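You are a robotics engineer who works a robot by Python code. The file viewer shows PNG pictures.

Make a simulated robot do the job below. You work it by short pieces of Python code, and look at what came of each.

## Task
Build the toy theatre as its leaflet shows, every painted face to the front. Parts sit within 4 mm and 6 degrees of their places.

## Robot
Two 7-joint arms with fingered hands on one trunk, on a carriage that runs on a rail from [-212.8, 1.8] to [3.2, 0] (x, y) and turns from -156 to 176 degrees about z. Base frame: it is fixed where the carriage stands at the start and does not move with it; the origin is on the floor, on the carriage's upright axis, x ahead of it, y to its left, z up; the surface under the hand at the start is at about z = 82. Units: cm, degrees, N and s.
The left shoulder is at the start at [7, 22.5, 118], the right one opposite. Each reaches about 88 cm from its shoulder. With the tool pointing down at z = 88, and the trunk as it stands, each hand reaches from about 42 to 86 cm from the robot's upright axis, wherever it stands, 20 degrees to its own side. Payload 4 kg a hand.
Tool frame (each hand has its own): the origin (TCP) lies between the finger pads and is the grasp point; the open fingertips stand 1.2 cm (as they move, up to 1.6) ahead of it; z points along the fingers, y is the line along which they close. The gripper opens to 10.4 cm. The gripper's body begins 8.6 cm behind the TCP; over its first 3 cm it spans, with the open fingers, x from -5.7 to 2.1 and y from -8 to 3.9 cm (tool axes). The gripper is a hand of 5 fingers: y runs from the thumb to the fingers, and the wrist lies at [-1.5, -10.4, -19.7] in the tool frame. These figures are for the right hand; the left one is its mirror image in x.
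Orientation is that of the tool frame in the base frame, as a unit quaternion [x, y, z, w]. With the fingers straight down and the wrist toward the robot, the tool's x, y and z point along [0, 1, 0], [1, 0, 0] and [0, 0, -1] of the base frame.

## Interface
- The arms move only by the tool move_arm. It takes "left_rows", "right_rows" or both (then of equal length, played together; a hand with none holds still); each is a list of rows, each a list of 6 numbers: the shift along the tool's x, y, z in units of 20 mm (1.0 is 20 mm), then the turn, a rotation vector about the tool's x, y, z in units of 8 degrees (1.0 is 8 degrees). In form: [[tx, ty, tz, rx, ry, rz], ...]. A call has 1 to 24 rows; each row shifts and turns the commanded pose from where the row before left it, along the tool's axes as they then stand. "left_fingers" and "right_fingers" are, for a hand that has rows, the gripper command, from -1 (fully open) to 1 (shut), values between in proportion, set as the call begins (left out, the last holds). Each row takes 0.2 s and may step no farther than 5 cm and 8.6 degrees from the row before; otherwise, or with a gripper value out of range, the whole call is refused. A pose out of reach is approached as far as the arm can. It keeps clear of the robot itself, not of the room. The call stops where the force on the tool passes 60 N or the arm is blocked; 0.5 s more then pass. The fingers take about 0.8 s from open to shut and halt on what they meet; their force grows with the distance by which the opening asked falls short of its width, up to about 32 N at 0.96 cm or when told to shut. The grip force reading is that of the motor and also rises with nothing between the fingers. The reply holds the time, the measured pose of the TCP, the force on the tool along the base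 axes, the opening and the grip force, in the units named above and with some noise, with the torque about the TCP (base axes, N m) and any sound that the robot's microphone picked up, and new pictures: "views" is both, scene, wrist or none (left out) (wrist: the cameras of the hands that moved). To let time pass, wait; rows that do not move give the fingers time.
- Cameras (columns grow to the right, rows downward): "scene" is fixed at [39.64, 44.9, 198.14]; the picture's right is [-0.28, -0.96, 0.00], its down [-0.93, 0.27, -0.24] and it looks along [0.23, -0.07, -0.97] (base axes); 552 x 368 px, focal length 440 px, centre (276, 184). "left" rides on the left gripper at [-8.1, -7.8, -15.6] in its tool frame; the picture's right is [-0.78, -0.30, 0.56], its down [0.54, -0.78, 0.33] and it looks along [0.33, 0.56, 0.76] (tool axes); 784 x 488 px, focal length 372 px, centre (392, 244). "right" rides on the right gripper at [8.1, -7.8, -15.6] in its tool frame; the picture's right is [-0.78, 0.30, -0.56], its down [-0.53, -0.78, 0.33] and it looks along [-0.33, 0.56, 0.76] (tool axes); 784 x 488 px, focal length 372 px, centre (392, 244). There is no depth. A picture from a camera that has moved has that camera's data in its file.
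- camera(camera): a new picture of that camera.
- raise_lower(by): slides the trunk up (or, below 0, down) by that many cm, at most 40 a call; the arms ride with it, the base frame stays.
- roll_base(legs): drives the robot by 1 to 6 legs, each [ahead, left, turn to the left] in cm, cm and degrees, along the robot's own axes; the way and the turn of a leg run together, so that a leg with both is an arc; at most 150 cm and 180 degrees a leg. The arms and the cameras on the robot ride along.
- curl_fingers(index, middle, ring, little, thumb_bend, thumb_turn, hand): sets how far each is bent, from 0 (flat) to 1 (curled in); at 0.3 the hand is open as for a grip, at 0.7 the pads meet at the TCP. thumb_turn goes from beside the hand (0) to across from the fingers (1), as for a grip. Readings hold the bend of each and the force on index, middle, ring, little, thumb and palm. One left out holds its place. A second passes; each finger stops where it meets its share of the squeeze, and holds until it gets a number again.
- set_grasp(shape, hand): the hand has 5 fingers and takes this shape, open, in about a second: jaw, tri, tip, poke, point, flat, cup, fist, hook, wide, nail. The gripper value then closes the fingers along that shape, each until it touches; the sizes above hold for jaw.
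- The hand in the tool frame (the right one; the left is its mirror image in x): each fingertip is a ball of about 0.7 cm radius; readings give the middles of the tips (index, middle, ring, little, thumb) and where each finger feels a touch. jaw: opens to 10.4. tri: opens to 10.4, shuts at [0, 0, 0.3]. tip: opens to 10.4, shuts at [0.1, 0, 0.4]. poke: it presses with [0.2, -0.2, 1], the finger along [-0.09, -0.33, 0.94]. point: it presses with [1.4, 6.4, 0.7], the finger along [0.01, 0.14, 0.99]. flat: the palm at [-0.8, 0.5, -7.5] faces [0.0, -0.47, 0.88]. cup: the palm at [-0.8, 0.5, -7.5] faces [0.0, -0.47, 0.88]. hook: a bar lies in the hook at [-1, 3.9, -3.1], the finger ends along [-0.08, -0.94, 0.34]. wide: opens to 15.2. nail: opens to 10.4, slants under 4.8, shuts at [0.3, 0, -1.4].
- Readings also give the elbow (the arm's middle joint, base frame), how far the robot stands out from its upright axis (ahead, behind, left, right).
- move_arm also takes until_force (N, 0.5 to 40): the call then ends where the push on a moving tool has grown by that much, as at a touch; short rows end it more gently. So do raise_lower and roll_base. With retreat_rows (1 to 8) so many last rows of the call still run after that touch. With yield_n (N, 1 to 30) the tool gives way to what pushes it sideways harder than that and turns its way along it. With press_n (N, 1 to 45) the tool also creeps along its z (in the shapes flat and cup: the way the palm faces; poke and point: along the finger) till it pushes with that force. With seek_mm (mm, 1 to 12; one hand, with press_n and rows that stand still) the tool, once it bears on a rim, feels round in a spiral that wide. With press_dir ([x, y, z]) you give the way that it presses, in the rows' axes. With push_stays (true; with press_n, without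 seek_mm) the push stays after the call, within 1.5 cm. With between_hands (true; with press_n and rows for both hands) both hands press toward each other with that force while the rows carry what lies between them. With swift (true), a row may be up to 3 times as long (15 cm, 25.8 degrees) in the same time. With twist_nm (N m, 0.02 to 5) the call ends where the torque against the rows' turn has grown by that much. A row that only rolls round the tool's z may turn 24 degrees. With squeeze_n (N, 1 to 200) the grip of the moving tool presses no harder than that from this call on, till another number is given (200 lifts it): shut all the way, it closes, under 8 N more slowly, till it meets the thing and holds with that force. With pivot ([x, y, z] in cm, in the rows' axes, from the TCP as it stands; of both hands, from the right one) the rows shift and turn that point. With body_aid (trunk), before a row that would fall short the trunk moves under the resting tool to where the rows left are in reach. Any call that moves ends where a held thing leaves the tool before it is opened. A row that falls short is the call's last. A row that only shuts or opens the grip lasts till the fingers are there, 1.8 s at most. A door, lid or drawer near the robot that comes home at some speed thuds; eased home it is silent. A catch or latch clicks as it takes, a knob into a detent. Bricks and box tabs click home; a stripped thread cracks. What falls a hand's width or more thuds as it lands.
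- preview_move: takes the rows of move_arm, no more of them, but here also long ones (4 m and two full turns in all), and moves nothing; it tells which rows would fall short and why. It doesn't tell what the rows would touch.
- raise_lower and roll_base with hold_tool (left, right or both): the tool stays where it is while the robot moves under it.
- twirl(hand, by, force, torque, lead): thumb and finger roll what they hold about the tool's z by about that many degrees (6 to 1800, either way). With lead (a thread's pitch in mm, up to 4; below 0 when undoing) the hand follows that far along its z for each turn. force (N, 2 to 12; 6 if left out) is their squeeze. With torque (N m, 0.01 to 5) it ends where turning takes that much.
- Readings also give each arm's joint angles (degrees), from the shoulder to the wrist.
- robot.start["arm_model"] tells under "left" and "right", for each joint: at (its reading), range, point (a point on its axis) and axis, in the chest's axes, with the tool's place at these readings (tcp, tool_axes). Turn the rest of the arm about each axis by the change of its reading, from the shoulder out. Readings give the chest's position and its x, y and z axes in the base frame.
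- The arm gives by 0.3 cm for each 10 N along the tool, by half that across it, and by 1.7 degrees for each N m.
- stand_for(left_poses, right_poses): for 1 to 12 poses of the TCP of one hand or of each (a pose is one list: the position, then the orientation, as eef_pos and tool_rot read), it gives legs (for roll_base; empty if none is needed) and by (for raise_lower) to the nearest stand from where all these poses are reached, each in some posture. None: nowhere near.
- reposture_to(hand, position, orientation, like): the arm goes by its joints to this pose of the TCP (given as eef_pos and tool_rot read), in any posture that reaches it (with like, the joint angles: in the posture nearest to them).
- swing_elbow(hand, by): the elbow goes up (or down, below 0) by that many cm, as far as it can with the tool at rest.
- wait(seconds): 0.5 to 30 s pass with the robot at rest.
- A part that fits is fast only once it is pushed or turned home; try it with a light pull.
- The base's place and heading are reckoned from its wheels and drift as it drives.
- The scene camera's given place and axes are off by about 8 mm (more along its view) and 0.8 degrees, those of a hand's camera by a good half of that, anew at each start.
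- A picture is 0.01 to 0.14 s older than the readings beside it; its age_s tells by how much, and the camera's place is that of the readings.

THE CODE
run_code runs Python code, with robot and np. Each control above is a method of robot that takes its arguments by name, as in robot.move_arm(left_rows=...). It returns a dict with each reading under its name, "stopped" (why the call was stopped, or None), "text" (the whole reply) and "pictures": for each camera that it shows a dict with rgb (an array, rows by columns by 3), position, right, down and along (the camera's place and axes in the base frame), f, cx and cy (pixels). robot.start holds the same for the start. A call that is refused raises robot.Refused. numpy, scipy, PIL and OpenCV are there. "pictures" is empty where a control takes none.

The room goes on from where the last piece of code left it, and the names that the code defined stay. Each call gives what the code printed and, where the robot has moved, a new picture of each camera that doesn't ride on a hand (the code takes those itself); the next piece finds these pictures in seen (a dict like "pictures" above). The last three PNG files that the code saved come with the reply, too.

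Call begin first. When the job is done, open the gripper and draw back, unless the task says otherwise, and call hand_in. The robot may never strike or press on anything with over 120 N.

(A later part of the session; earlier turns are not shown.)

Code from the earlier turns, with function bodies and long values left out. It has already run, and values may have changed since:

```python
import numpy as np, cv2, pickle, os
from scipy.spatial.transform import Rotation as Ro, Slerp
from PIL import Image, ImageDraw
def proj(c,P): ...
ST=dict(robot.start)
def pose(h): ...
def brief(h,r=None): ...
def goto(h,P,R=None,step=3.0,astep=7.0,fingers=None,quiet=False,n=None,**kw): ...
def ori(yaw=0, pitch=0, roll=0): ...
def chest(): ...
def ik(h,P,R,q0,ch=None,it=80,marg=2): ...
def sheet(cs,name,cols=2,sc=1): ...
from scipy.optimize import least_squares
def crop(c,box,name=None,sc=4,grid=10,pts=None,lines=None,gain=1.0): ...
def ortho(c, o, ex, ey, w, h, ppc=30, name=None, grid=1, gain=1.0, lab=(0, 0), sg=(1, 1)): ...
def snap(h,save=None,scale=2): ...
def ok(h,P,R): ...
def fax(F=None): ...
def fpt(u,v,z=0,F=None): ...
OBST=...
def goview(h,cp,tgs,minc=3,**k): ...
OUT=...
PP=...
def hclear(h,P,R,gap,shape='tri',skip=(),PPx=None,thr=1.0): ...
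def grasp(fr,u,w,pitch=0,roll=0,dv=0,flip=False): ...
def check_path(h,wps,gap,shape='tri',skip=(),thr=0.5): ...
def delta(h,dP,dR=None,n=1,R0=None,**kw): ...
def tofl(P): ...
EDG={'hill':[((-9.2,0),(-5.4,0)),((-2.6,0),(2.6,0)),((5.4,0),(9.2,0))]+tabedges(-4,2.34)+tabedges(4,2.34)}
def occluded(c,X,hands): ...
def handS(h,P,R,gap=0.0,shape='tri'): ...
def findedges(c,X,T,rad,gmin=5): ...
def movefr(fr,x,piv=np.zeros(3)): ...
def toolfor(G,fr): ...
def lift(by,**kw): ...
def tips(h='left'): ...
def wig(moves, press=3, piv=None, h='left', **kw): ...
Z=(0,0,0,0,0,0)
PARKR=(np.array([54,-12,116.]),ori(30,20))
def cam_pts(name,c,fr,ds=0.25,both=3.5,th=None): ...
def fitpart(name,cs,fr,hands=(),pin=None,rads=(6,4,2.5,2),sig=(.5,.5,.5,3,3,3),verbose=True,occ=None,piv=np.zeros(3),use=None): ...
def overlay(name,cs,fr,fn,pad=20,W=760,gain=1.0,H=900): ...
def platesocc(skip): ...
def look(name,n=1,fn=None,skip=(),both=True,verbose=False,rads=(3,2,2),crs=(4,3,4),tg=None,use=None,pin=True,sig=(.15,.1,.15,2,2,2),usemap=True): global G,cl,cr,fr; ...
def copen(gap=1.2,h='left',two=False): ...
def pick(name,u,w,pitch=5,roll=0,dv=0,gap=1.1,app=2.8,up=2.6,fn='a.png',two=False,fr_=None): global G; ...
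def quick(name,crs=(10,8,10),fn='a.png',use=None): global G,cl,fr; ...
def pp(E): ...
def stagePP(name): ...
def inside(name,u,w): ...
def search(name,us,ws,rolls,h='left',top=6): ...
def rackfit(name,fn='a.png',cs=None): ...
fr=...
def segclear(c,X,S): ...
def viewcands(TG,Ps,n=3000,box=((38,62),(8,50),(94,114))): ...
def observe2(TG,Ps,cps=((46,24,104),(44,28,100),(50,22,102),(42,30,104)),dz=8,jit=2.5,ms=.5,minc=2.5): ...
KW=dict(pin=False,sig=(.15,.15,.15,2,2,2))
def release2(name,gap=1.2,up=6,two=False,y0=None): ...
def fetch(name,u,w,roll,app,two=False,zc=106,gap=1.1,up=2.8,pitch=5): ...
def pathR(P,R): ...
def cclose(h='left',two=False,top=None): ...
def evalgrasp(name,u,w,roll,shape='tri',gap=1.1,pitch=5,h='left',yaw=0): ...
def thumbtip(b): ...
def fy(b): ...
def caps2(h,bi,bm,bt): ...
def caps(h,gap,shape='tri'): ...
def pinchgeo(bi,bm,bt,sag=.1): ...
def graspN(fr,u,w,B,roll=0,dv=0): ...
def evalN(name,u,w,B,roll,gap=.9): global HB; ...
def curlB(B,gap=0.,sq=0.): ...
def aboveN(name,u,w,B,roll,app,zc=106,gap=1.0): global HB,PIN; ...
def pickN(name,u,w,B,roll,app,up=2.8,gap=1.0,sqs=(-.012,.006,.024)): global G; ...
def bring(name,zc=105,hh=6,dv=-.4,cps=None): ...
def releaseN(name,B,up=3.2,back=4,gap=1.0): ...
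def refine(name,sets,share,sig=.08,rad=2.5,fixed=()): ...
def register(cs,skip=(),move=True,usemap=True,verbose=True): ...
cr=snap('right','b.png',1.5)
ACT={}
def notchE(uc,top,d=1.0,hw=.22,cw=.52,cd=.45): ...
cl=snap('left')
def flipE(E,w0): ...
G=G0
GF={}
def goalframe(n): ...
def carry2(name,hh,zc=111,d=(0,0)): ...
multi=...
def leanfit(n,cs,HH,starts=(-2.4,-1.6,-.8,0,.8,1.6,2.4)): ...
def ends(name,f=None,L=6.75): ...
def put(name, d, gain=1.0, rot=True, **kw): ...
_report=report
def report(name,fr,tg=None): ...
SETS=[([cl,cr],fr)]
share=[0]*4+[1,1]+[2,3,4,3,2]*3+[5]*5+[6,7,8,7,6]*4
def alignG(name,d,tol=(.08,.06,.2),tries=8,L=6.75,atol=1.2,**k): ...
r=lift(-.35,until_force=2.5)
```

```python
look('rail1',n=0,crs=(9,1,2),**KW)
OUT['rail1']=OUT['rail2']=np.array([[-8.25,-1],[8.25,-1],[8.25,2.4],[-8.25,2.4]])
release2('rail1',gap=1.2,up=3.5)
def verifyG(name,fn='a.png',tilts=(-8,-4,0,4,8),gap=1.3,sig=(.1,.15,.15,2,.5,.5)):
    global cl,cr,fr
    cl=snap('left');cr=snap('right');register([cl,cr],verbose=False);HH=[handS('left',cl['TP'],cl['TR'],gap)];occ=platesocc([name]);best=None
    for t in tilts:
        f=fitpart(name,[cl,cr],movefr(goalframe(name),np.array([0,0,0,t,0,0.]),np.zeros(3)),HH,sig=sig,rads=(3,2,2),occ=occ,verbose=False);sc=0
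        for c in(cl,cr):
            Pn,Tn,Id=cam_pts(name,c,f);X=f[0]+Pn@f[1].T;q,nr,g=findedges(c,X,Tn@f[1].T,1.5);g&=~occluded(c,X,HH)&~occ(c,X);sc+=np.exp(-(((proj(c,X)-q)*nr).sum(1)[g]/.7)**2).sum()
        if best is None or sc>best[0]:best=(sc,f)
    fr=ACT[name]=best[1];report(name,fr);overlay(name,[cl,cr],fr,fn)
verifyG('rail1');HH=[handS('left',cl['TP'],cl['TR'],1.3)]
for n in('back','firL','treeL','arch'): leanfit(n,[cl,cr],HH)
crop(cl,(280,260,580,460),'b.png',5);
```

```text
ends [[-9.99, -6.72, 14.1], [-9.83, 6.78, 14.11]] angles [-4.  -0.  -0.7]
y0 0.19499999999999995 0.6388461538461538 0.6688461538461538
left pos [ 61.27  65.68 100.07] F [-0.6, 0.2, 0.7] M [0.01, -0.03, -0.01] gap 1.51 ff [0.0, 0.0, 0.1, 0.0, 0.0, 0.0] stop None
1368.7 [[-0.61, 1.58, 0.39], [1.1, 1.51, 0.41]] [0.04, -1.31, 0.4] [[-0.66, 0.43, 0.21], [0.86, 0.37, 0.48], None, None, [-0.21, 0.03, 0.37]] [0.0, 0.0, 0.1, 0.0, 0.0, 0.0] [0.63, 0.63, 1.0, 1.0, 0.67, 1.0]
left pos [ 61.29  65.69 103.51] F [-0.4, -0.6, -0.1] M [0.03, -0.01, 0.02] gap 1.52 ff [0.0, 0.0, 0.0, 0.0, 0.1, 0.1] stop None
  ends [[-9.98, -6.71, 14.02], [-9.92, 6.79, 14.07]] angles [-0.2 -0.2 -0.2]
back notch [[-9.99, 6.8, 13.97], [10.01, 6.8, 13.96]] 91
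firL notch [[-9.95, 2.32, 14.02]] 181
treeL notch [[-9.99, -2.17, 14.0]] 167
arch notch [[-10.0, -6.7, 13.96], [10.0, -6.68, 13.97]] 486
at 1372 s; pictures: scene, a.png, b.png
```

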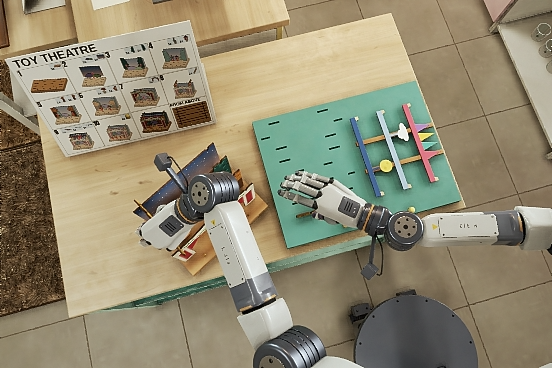

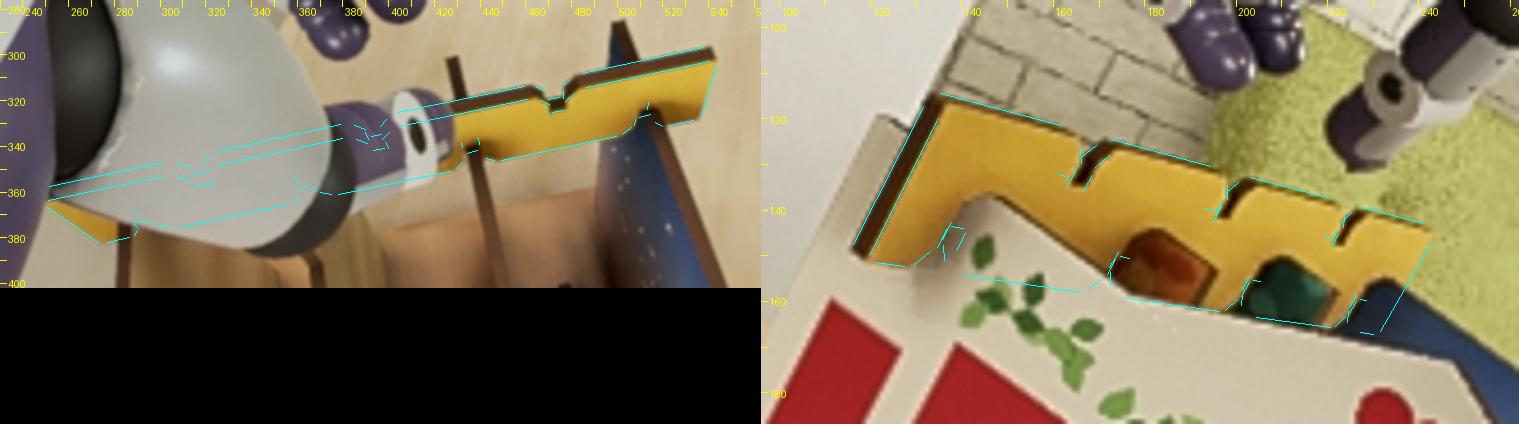

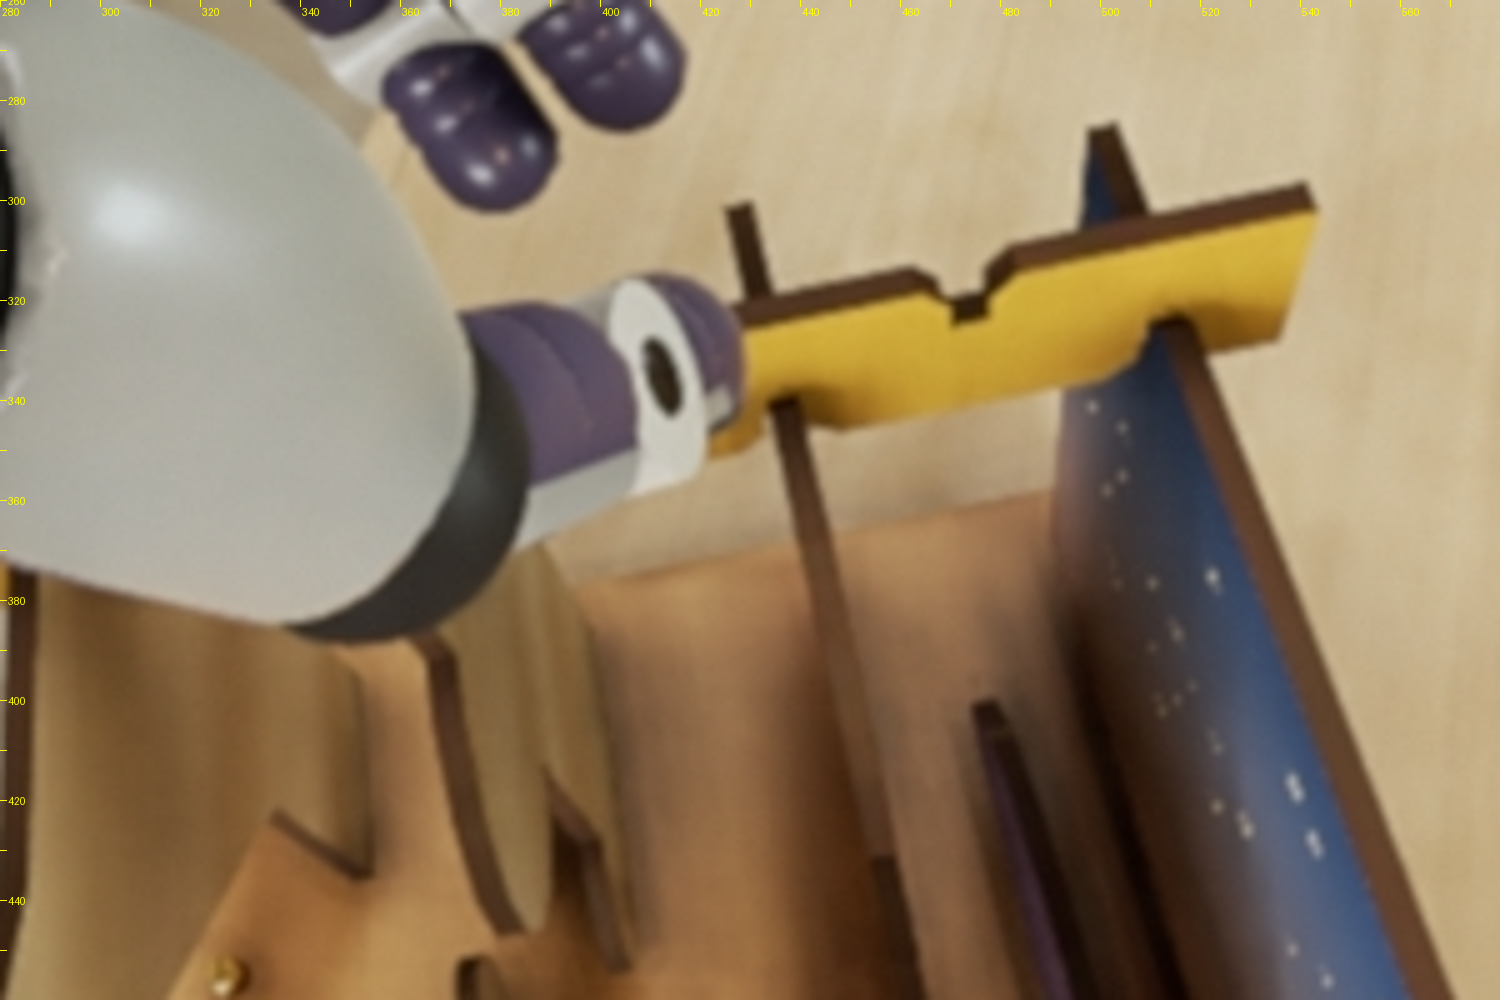

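```python
def awayR():
    goto('right',pose('right')[0]+[-3,-10,8],quiet=True);goto('right',*PARKR,quiet=True)
awayR();EDG['rail2']=EDG['rail1'];PP['rail2']=(np.array([56.62,25.3,84.0]),PP['rail2'][1])
goto('left',pose('left')[0]+[0,0,8],quiet=True);lift(134.7-chest()[0][2]);print(pose('left')[0])
Pg,Rg=grasp(PP['rail2'],1.0,1.56,5,-25);P0,R0=pose('left')
W=[(P0,R0),(np.r_[Pg[:2],P0[2]],Rg),(Pg+[0,0,6],Rg)];cp=check_path('left',W,1.3,thr=2);print(cp)
if not cp and ok('left',*W[1]):
    for P,R in W[1:]: goto('left',P,R,step=2,astep=5)
    copen(1.1);cl=snap('left');f=fitpart('rail2',[cl],PP['rail2'],[handS('left',cl['TP'],cl['TR'],1.2)],sig=(.2,.2,.03,.3,.3,.3),rads=(4,2,2),use=lambda P:P[:,2]>.3,verbose=False);print(f[0]-PP['rail2'][0]);overlay('rail2',[cl],f,'c.png')
    if np.linalg.norm(f[0]-PP['rail2'][0])<.2 and pick('rail2',1.0,1.56,pitch=5,roll=-25,dv=(f[0]-PP['rail2'][0])[0],app=2.4,up=3.4,fn='b.png'): G0=G;quick('rail2',crs=(8,4,14))
```

```text
[ 61.16  65.83 108.66]
{}
left at [ 56.73  24.45 108.76] err [0.15 0.   0.1 ] aerr 0.6 F [-0.7, 0.3, -0.3] gap 1.52 stop None
left at [56.43 24.38 92.02] err [-0.15 -0.07  0.14] aerr 0.2 F [-0.1, 0.0, 1.0] gap 1.52 stop None
[ 0.03  0.05 -0.02]
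clearance {'rail2': (0.36, [0.0, -1.3, 0.3], [56.6, 24.4, 86.9])}
settled err [ 0.11 -0.14 -0.05]
left pos [56.72 24.53 85.94] F [0.9, -0.4, 0.0] M [0.02, -0.01, -0.03] gap 1.33 ff [0.1, 0.0, 0.1, 0.1, 0.1, 0.0] stop None
[0.11 0.08 0.06]
1401.7 [[-0.35, 0.51, 0.21], [1.02, 0.64, 0.28]] [0.01, -0.89, 0.14] [[-0.4, -0.03, 0.2], [1.1, 0.05, 0.35], None, None, [0.02, -0.43, 0.25]] [8.8, 2.0, 0.1, 0.0, 9.2, 0.1] [0.71, 0.7, 1.0, 1.0, 0.68, 1.0]
left pos [56.6  24.51 86.1 ] F [1.6, -2.5, -0.3] M [0.02, -0.05, -0.01] gap 0.0 ff [8.8, 2.0, 0.1, 0.0, 9.2, 0.1] stop None
left pos [56.67 24.44 89.29] F [0.0, -0.3, -0.8] M [0.03, -0.01, 0.06] gap 0.08 ff [3.8, 1.6, 0.0, 0.1, 5.5, 0.0] stop None
1405.4 [[-0.73, 0.59, 0.47], [1.13, 0.83, 0.17]] [-0.05, -0.8, 0.3] [[-0.72, 0.08, 0.28], [1.02, 0.29, 0.34], None, None, [-0.09, -0.22, 0.28]] [3.8, 1.6, 0.0, 0.0, 5.5, 0.1] [0.7, 0.7, 1.0, 1.0, 0.69, 1.0]
change [-0.55  4.13 -4.28] foot [56.7  25.5  85.66]
at 1405 s; pictures: scene, c.png, b.png, a.png
```

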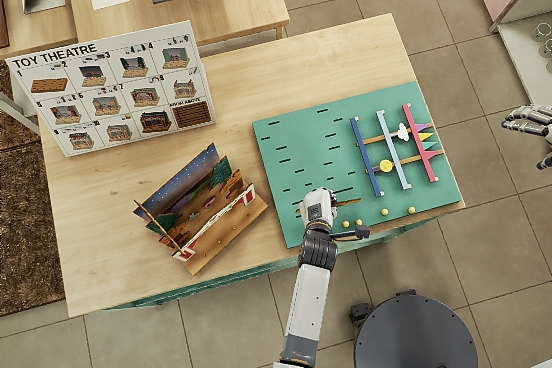

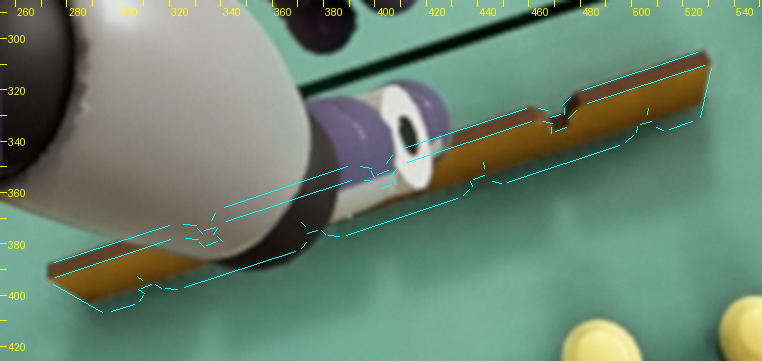

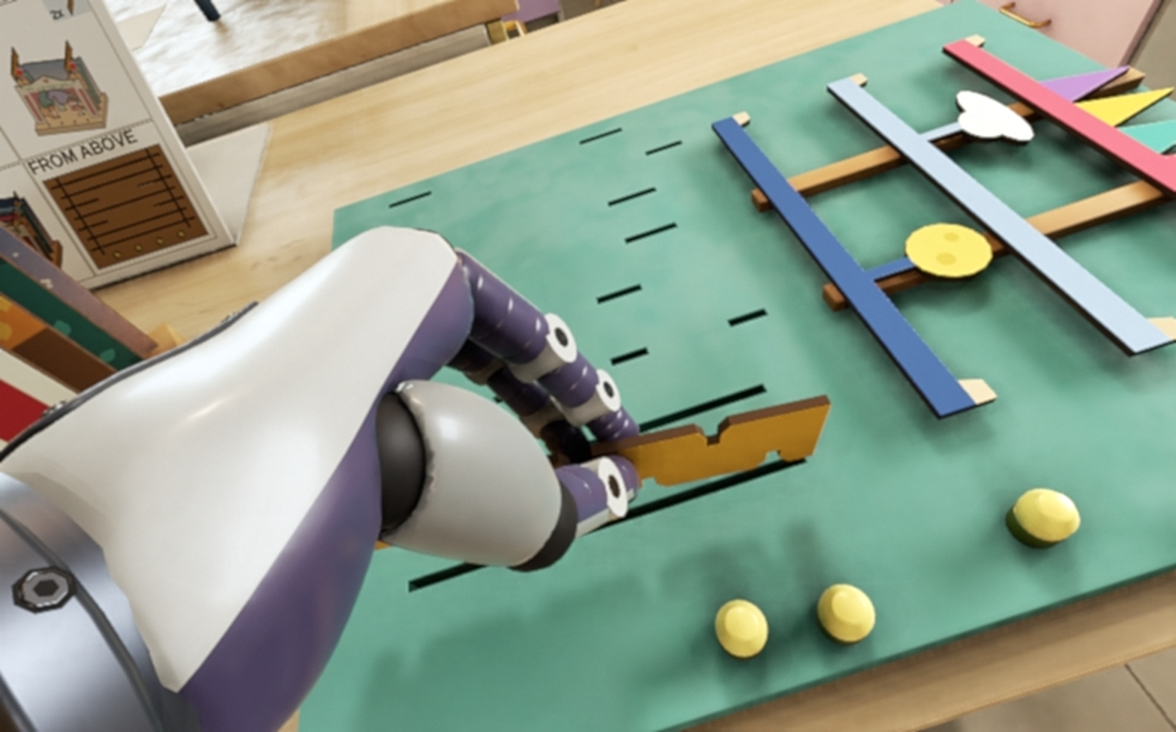

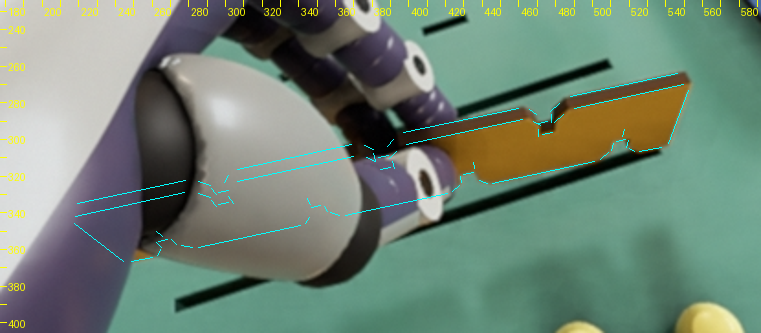

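```python
PR2=PP.pop('rail2');P,R=toolfor(G,goalframe('rail2'));print(hclear('left',P,R,1.0,thr=2),ik('left',P,R,ST['left_joint angles']))
if carry2('rail2',6):
    print(ST['left_joint angles']);TG=[fpt(10,-7.3,15.8),fpt(10,-8,17),fpt(10,-7,21),fpt(10,6,21),fpt(10,-7,8)]
    if observe2(TG,[(P+[0,0,2],R),(P,R)],cps=((44,22,104),(48,16,102),(42,28,102)),dz=6,TS=TG[:2]):
        look('rail2',crs=(4,3,4),fn='a.png',**KW);HH=[handS('left',cl['TP'],cl['TR'])];PP['rail2']=fr
        for n in('back','firR','treeR','arch'): leanfit(n,[cl,cr],HH)
        PP.pop('rail2');multi(['back','firR','treeR','arch'],cl,(280,260,580,460),'c.png',5);snap('right','b.png',1.5)
```

```text
{'firR': (0.41, [0.0, -1.2, 0.3]), 'treeR': (1.12, [0.9, 2.3, -0.5])} (array([ 47.45,  10.36,  -0.75,  48.24, -42.35, -92.18, 123.59]), 0.008448083167851502)
left at [ 70.55  47.81 106.43] err [ 0.04 -0.14  0.11] aerr 0.5 F [-0.1, 0.5, -0.1] gap 0.07 stop None
1423.5 [[-0.73, 0.59, 0.47], [1.13, 0.83, 0.17]] [-0.05, -0.8, 0.3] [[-0.67, 0.12, 0.25], [1.11, 0.25, 0.31], None, None, [-0.19, -0.2, 0.33]] [3.7, 1.7, 0.0, 0.0, 5.5, 0.0] [0.7, 0.7, 1.0, 1.0, 0.69, 1.0]
[53.5, 23.7, -28.5, 54.8, -13.6, -105.3, 129.4]
views 23 23
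views 24 24
views 1 1
48
right at [64.26 24.83 99.87] err [-0.09 -0.22 -0.09] aerr 0.3 F [0.6, 0.0, 0.7] gap 10.19 stop None
observer [ 45.21  23.35 104.69] [ 20.   -33.09  20.31] 2.7584077514955876
  ends [[10.1, -6.7, 20.03], [10.06, 6.8, 20.14]] angles [-0.6 -0.5  0.1]
back notch [[-9.94, 6.78, 13.95], [10.05, 6.77, 13.99]] 184
firR notch [[10.0, 2.26, 14.02]] 195
treeR notch [[10.03, -2.27, 13.97]] 119
arch notch [[-10.01, -6.78, 13.95], [9.99, -6.73, 13.97]] 253
at 1427 s; pictures: scene, a.png, c.png, b.png
```

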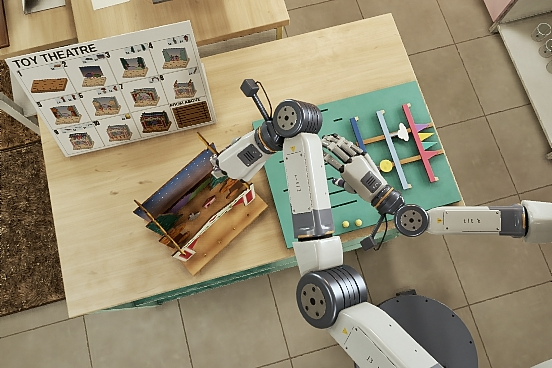

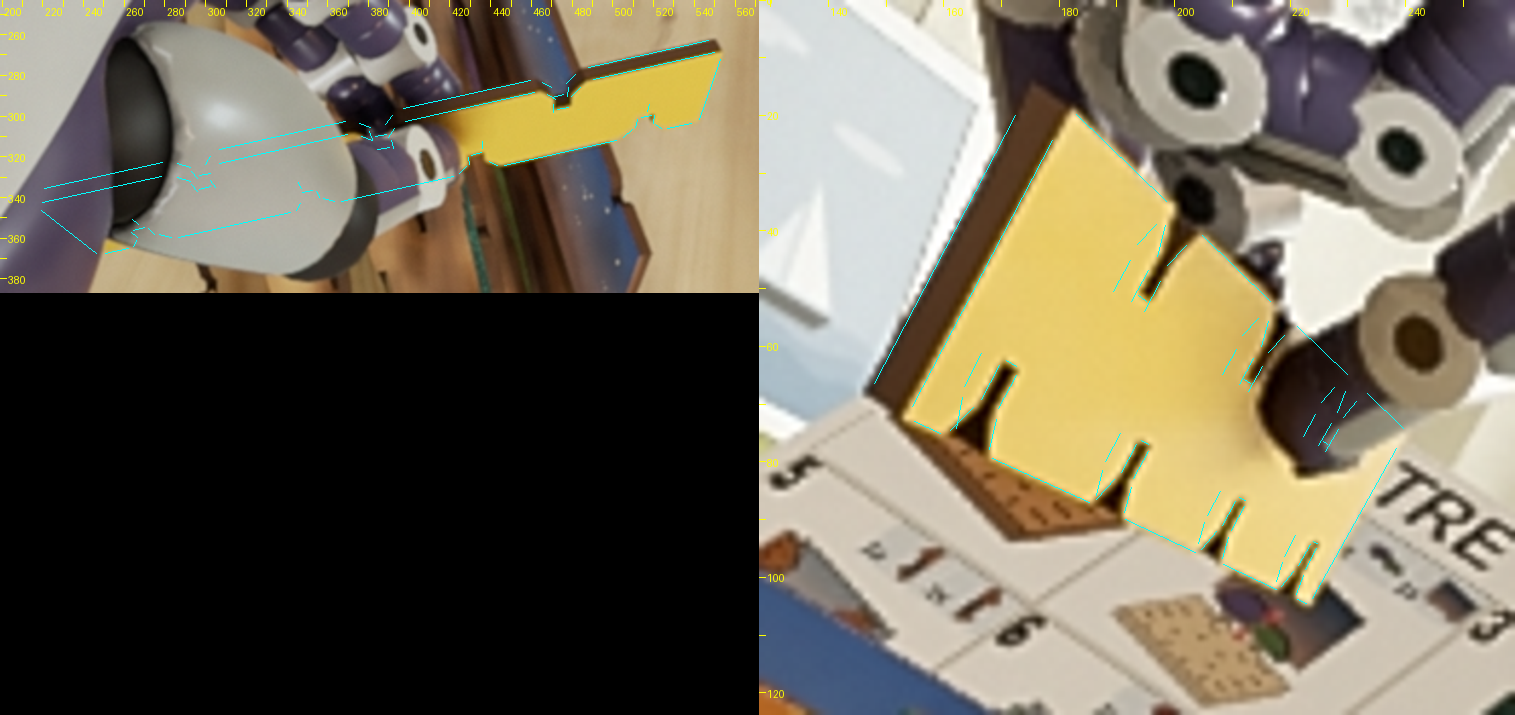

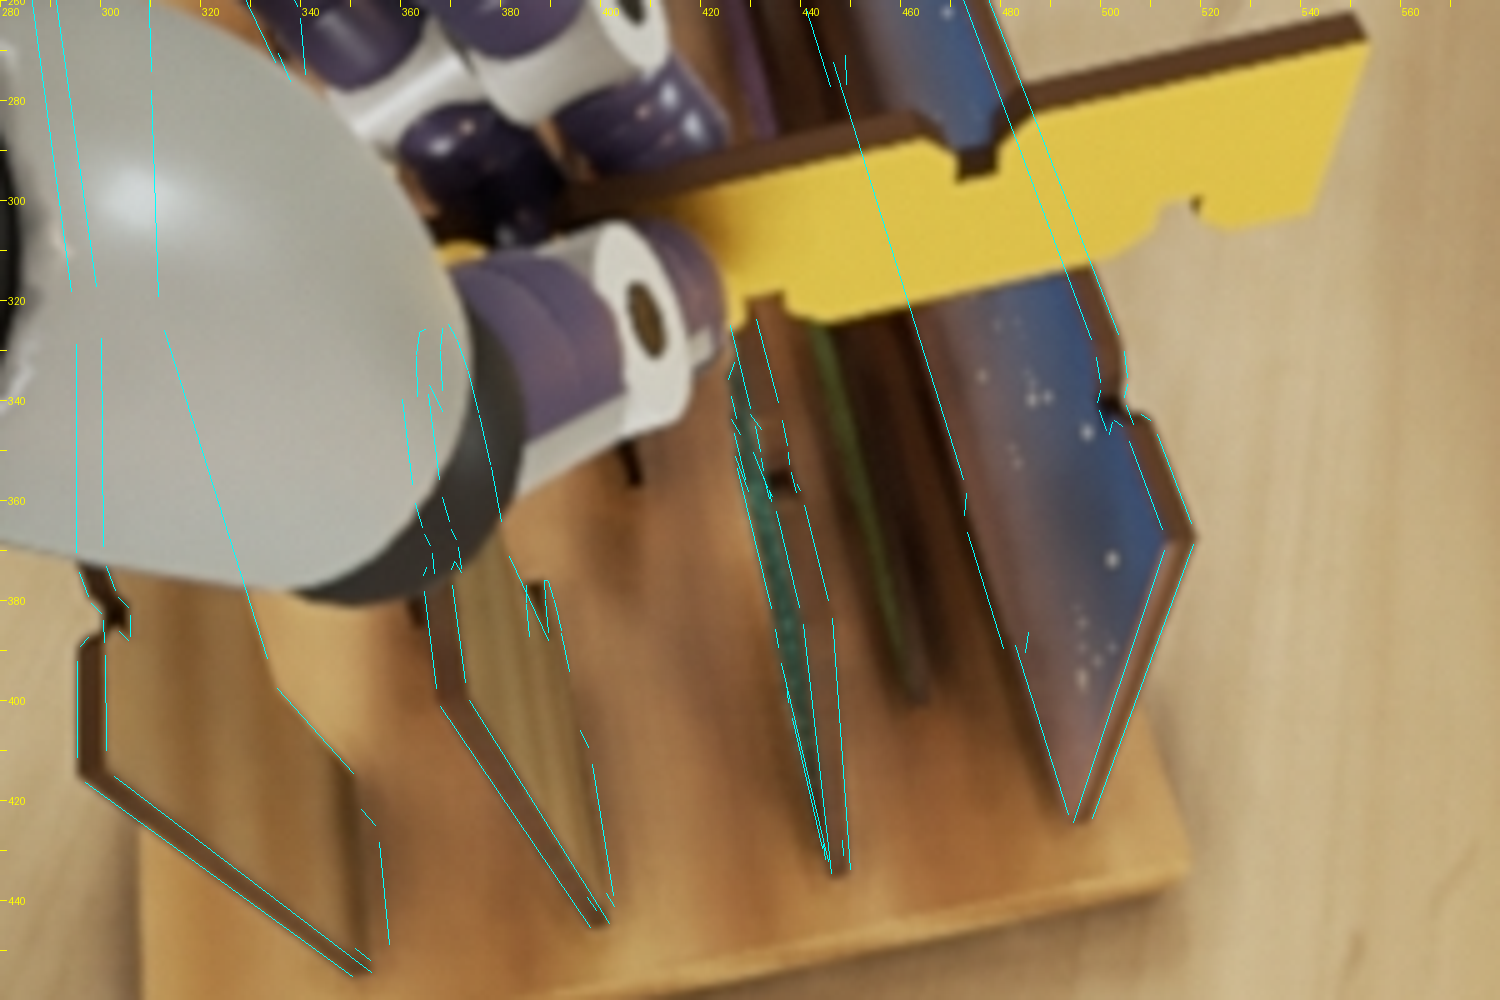

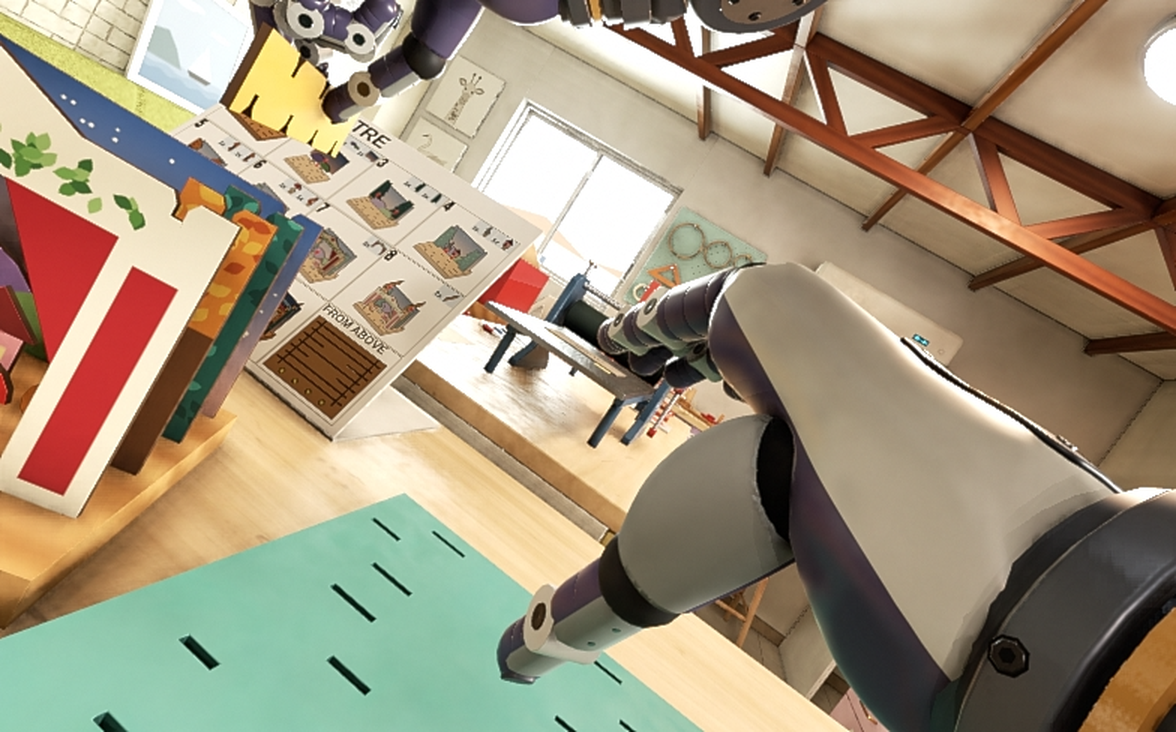

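```python
put('rail2',(0,0,3.2));look('rail2',crs=None,**KW)
print(alignG('rail2',(0,0,2.3),**KW))
for dz in(-1.0,-.7,-.4):
    r=lift(dz,until_force=2.2);brief('left');look('rail2',n=0,crs=None,fn='a.png',**KW)
    if r['stopped']:break
crop(cl,(280,240,580,420),'b.png',5);
```

```text
ends [[10.03, -6.83, 17.05], [10.01, 6.67, 17.11]] angles [-0.3 -0.3  0.1]
  ends [[10.02, -6.79, 16.5], [10.0, 6.71, 16.56]] angles [-0.3 -0.3  0.1]
  ends [[10.01, -6.67, 16.36], [9.97, 6.83, 16.43]] angles [-0.4 -0.3  0.2]
  ends [[9.99, -6.78, 16.14], [9.97, 6.72, 16.2]] angles [-0.3 -0.3  0.1]
True
left pos [ 70.49  47.8  101.62] F [0.0, -0.3, 0.9] M [-0.06, 0.02, 0.02] gap 0.07 ff [3.8, 1.7, 0.0, 0.1, 5.5, 0.0] stop None
  ends [[10.05, -6.78, 15.23], [9.98, 6.72, 15.31]] angles [-0.2 -0.3  0.3]
left pos [ 70.35  47.95 100.91] F [0.7, 0.0, 0.1] M [-0.03, 0.01, 0.04] gap 0.07 ff [3.7, 1.8, 0.0, 0.0, 5.7, 0.0] stop None
  ends [[9.97, -6.72, 14.48], [9.87, 6.78, 14.53]] angles [-0.7 -0.2  0.4]
left pos [ 70.5   47.95 100.39] F [1.1, -0.5, 0.0] M [0.03, 0.02, 0.0] gap 0.06 ff [3.6, 1.7, 0.1, 0.0, 5.6, 0.1] stop None
  ends [[10.01, -6.75, 14.1], [9.97, 6.75, 14.17]] angles [-0.3 -0.3  0.2]
at 1437 s; pictures: scene, a.png, b.png
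```

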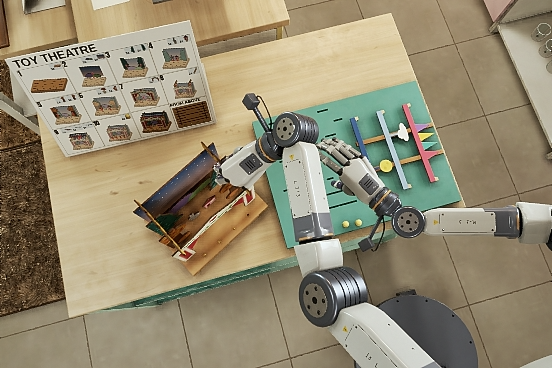

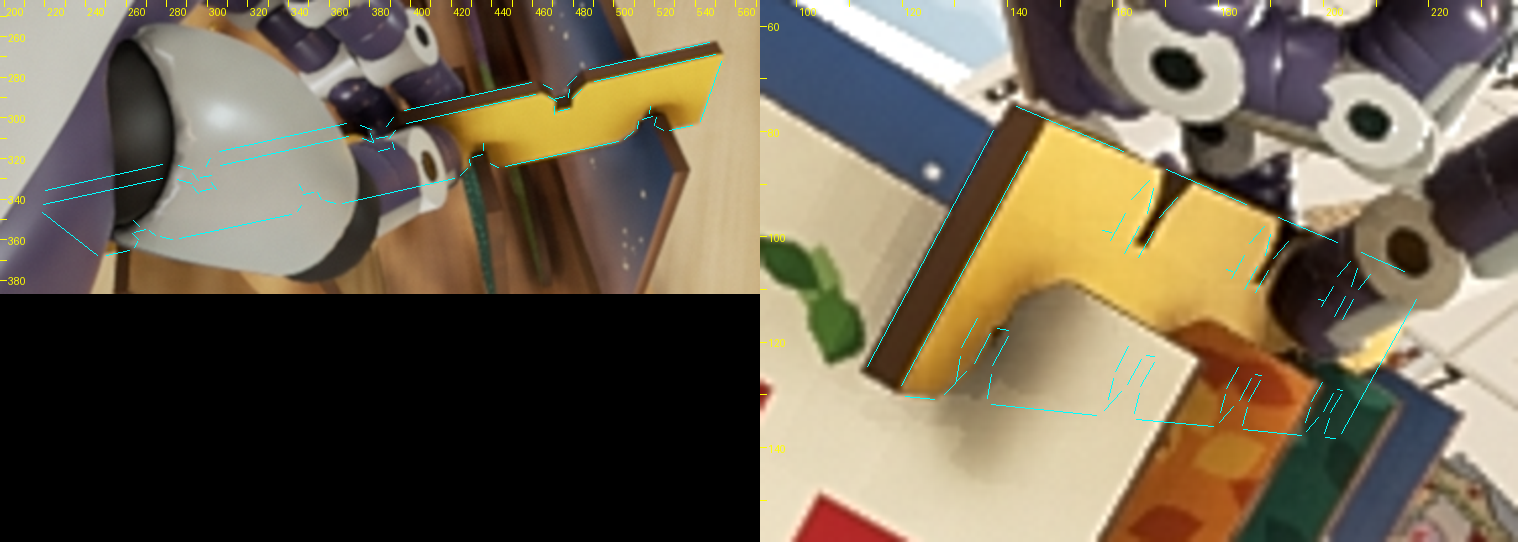

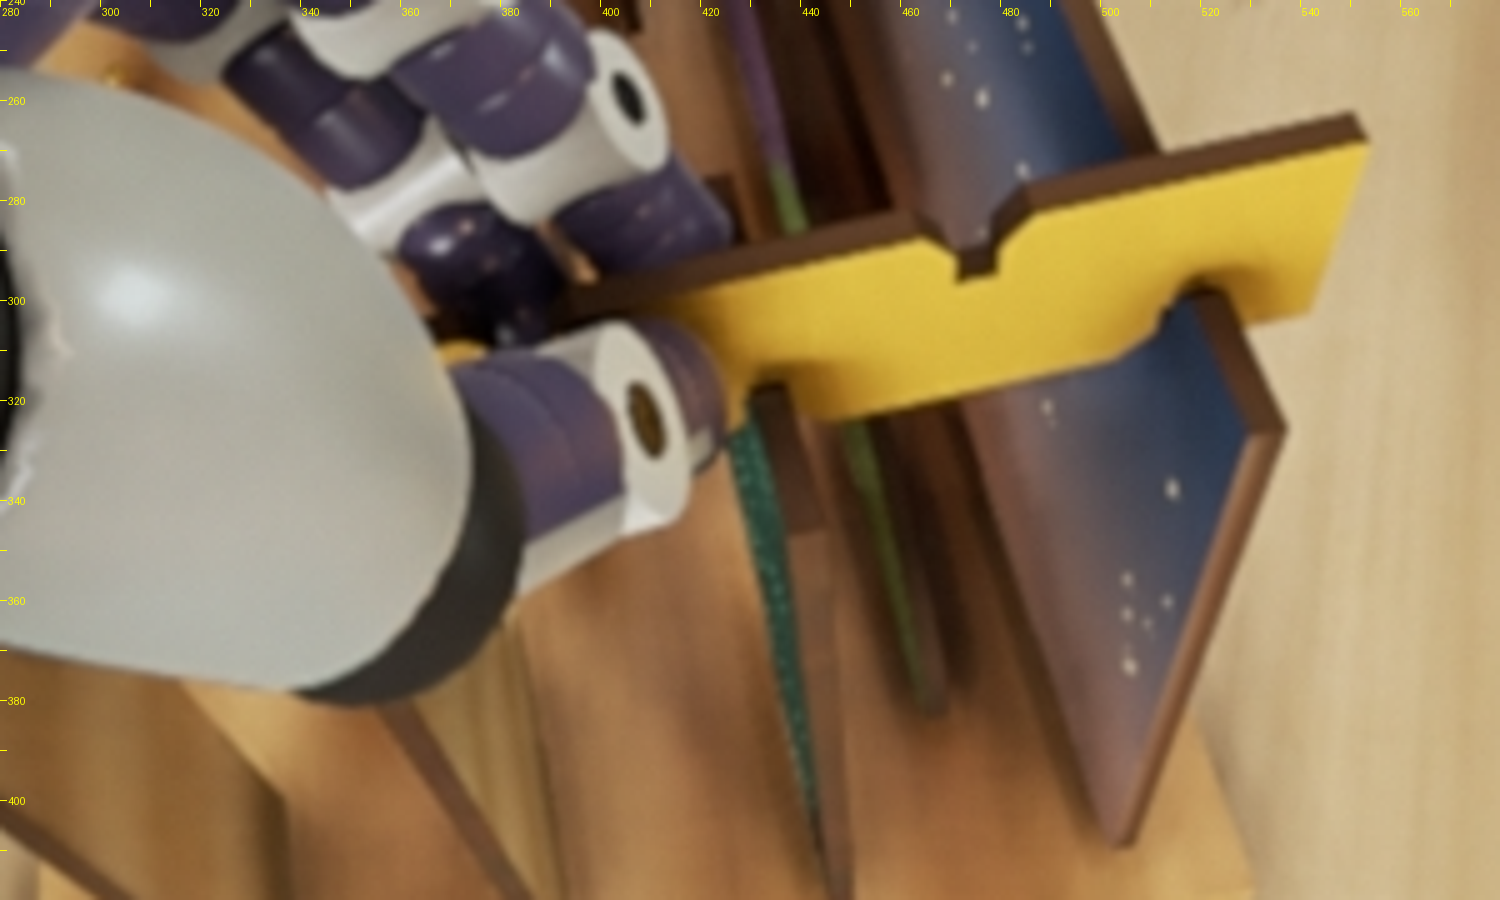

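```python
r=lift(-.22,until_force=2);brief('left');look('rail2',n=0,crs=None,**KW)
release2('rail2',gap=1.2,up=3.5);verifyG('rail2');HH=[handS('left',cl['TP'],cl['TR'],1.3)]
for n in('back','firR','treeR','arch'): leanfit(n,[cl,cr],HH)
```

```text
left pos [ 70.4   47.9  100.22] F [0.0, 0.1, 0.8] M [-0.01, 0.0, -0.01] gap 0.07 ff [3.9, 1.9, 0.0, 0.1, 5.8, 0.0] stop None
  ends [[10.02, -6.79, 14.01], [9.96, 6.71, 14.02]] angles [-0.9 -0.   0.2]
y0 -0.030000000000000027 0.6561538461538461 0.6515384615384615
left pos [ 70.47  47.99 100.17] F [0.0, 0.3, 0.4] M [0.02, -0.02, 0.0] gap 1.4 ff [0.1, 0.0, 0.1, 0.0, 0.0, 0.1] stop None
1439.5 [[-0.63, 1.45, 0.39], [1.17, 1.4, 0.41]] [0.01, -1.51, 0.37] [[-0.7, 0.21, 0.27], [1.18, 0.25, 0.31], None, None, [-0.11, -0.17, 0.29]] [0.1, 0.0, 0.1, 0.0, 0.0, 0.1] [0.65, 0.65, 1.0, 1.0, 0.66, 1.0]
left pos [ 70.49  47.92 103.62] F [0.5, -0.8, -0.2] M [0.0, -0.03, -0.02] gap 1.4 ff [0.1, 0.0, 0.1, 0.0, 0.0, 0.0] stop None
  ends [[10.01, -6.77, 14.0], [10.05, 6.73, 14.05]] angles [-0.7 -0.2 -0.2]
back notch [[-9.93, 6.77, 13.97], [10.07, 6.77, 14.0]] 181
firR notch [[10.02, 2.26, 13.99]] 123
treeR notch [[10.06, -2.27, 14.03]] 82
arch notch [[-9.99, -6.8, 13.96], [10.01, -6.74, 13.98]] 215
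at 1442 s; pictures: scene, a.png
```

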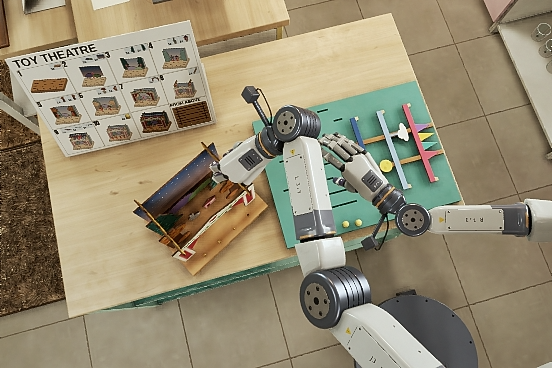

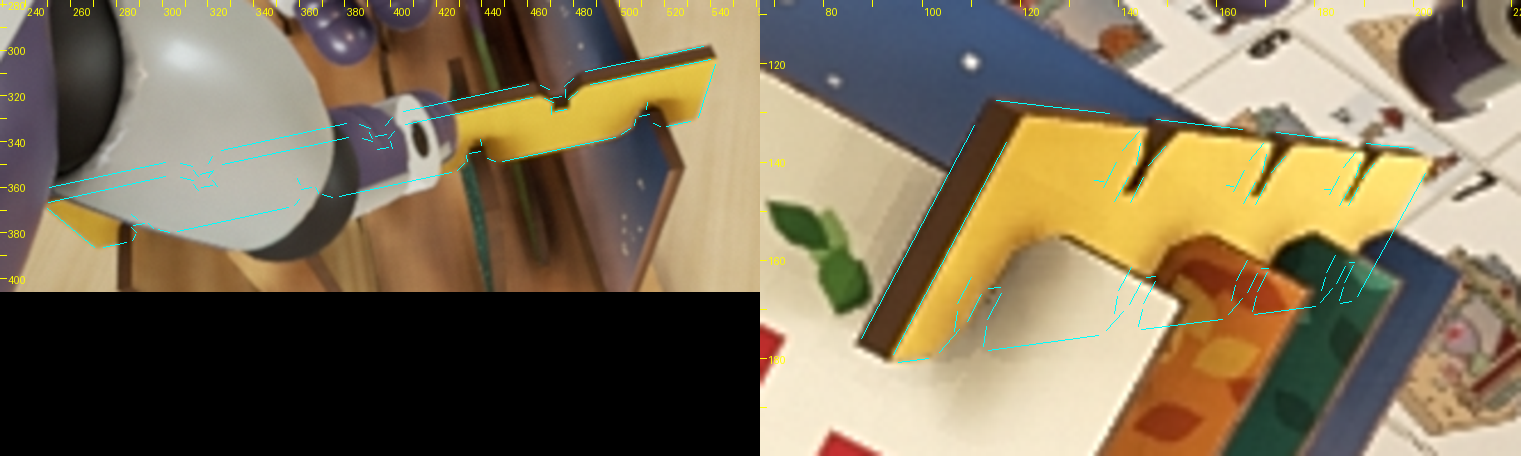

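```python
awayR();goto('left',pose('left')[0]+[0,0,8],quiet=True);goto('left',[56,52,116],ori(27,5),step=2,astep=6);lift(134.7-chest()[0][2]);print(ST['left_joint angles'],pose('left')[0])
OBST.pop('low');DROP=0;V3=[]
TB_=[(55.5,12.5,85.4),(79,12.5,85.4),(55.5,-6,85.4),(79,-6,85.4),(67,-9,85.4)]
for cp,TG_ in (((55,0,114),TB_),((64,-14,106),[(56,12,85),(79,12,85),(67,3,85),(67,-8,85)]),((44,4,100),[(56,12,85),(56,-5,85),(79,4,85)]),((66,8,108),[(57,11,85),(78,11,85),(67,3,85)])):
    if goview('right',cp,TG_,jit=2.5,minc=3): V3.append(snap('right'))
for c in V3: register([c],move=False)
sheet(V3,'c.png')
```

```text
left at [ 56.    52.14 116.09] err [0.   0.14 0.09] aerr 0.4 F [0.6, -0.5, 0.3] gap 1.4 stop None
[18.3, 83.6, -16.6, 106.5, 52.4, -65.0, 52.0] [ 55.98  52.2  114.16]
views 69 58
right at [ 67.39  -4.81 100.14] err [-0.05  0.16  0.28] aerr 0.4 F [0.1, 0.2, 0.3] gap 10.19 stop None
views 67 60
right at [72.67 -8.7  96.46] err [0.26 0.12 0.25] aerr 0.2 F [-0.3, 1.3, 0.1] gap 10.19 stop None
views 56 56
right at [61.4   0.85 92.84] err [-0.19 -0.24 -0.19] aerr 0.2 F [0.2, -0.4, 1.3] gap 10.19 stop None
views 31 31
right at [70.94  0.55 92.8 ] err [-0.21  0.19 -0.02] aerr 0.5 F [0.1, -0.4, -0.8] gap 10.19 stop None
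reg: slots [0] map [7] rms [] floor d [0. 0. 0. 0.] views [[-0.0, -0.02, -0.01, -0.02, 0.02, -0.04]]
reg: slots [0] map [2] rms [] floor d [0. 0. 0. 0.] views [[-0.0, 0.0, -0.0, -0.03, 0.06, 0.05]]
reg: slots [0] map [19] rms [] floor d [0. 0. 0. 0.] views [[-0.0, -0.0, -0.01, 0.06, 0.0, 0.02]]
reg: slots [0] map [21] rms [] floor d [0. 0. 0. 0.] views [[0.0, -0.03, 0.01, 0.04, 0.05, 0.06]]
at 1462 s; pictures: scene, c.png
```

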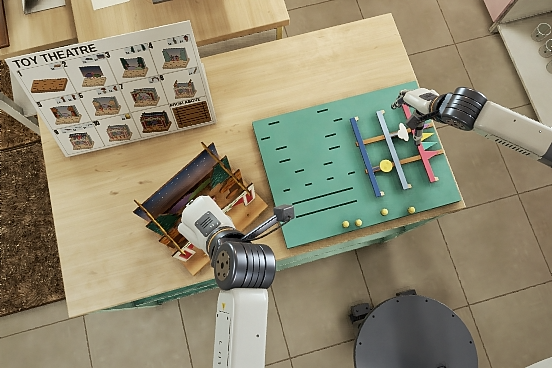

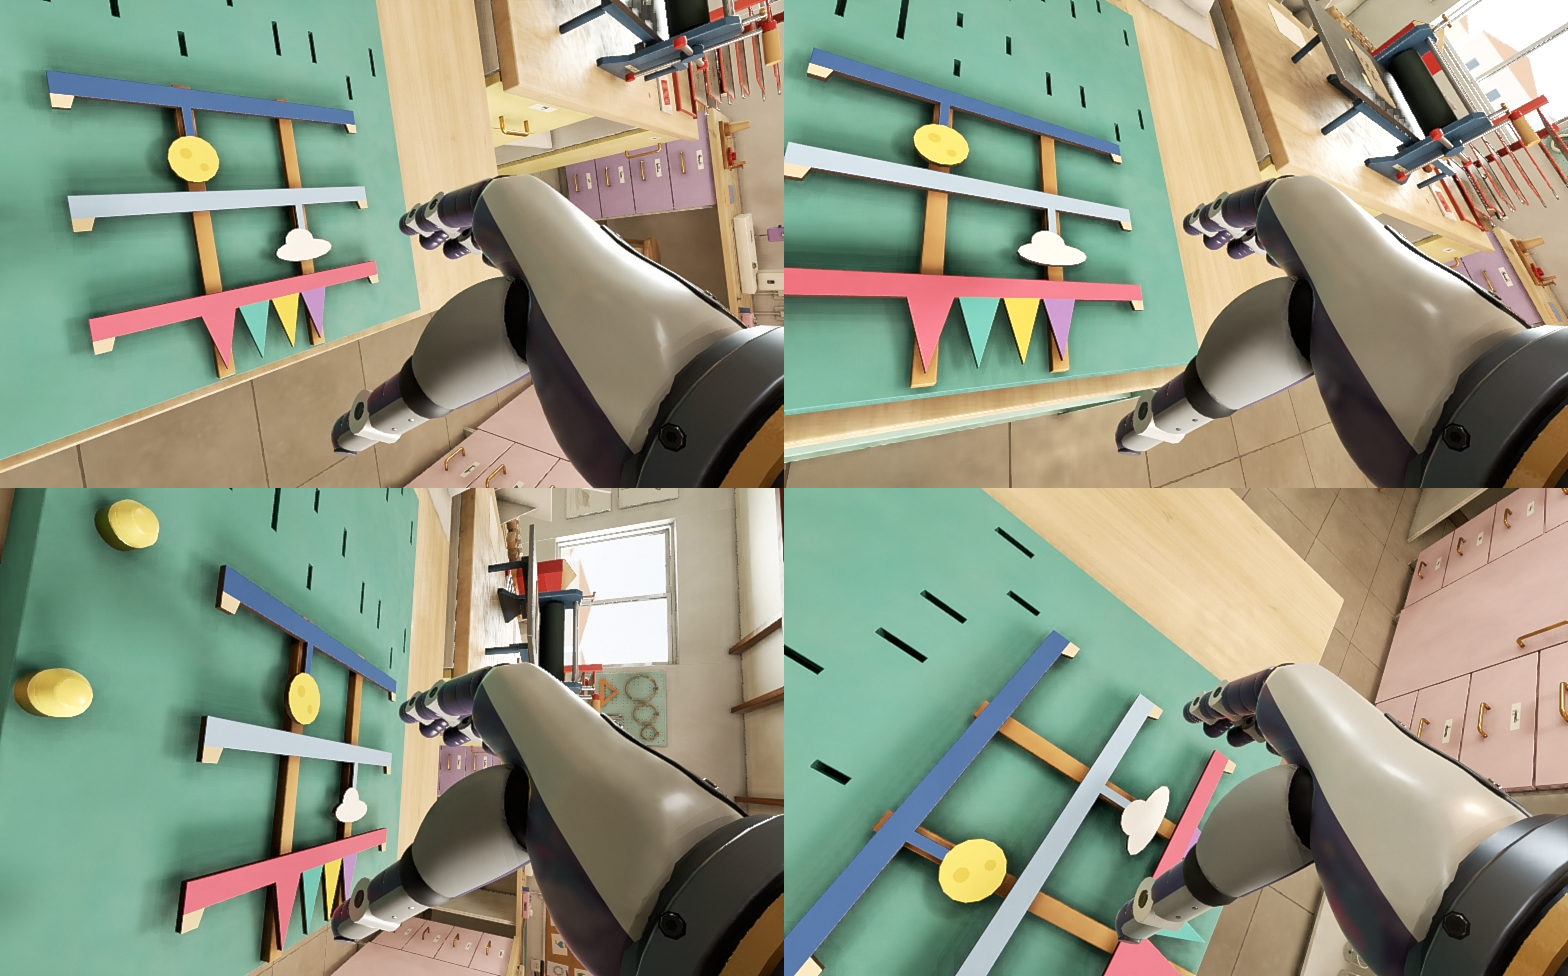

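```python
def tri2(obs):
    def res(X): return np.concatenate([proj(c,X)[0]-uv for c,uv in obs])
    s=least_squares(res,np.array([65,5,85.]));return s.x.round(2),s.fun.round(1)
print(tri2([(V3[0],(48,70)),(V3[1],(31,48)),(V3[2],(225,77))]));print(tri2([(V3[0],(193,159)),(V3[1],(157,144)),(V3[2],(304,210)),(V3[3],(189,382))]))
ZB=85.5
ims=[ortho(c,(54.5,14,ZB),(1,0,0),(0,-1,0),26,24,55,lab=(54.5,14),sg=(1,-1)) for c in V3[:2]]
Image.fromarray(ims[0]).save('a.png');Image.fromarray(ims[1]).save('b.png')
```

```text
(array([55.92, 12.03, 85.37]), array([-2.3, -0.7,  1.3,  1.3,  0.8,  0.5]))
(array([63.15,  6.76, 85.4 ]), array([-0.4, -0.5,  1.1,  0.9,  0.2,  0.8, -1. ,  0.4]))
at 1462 s; pictures: a.png, b.png
```

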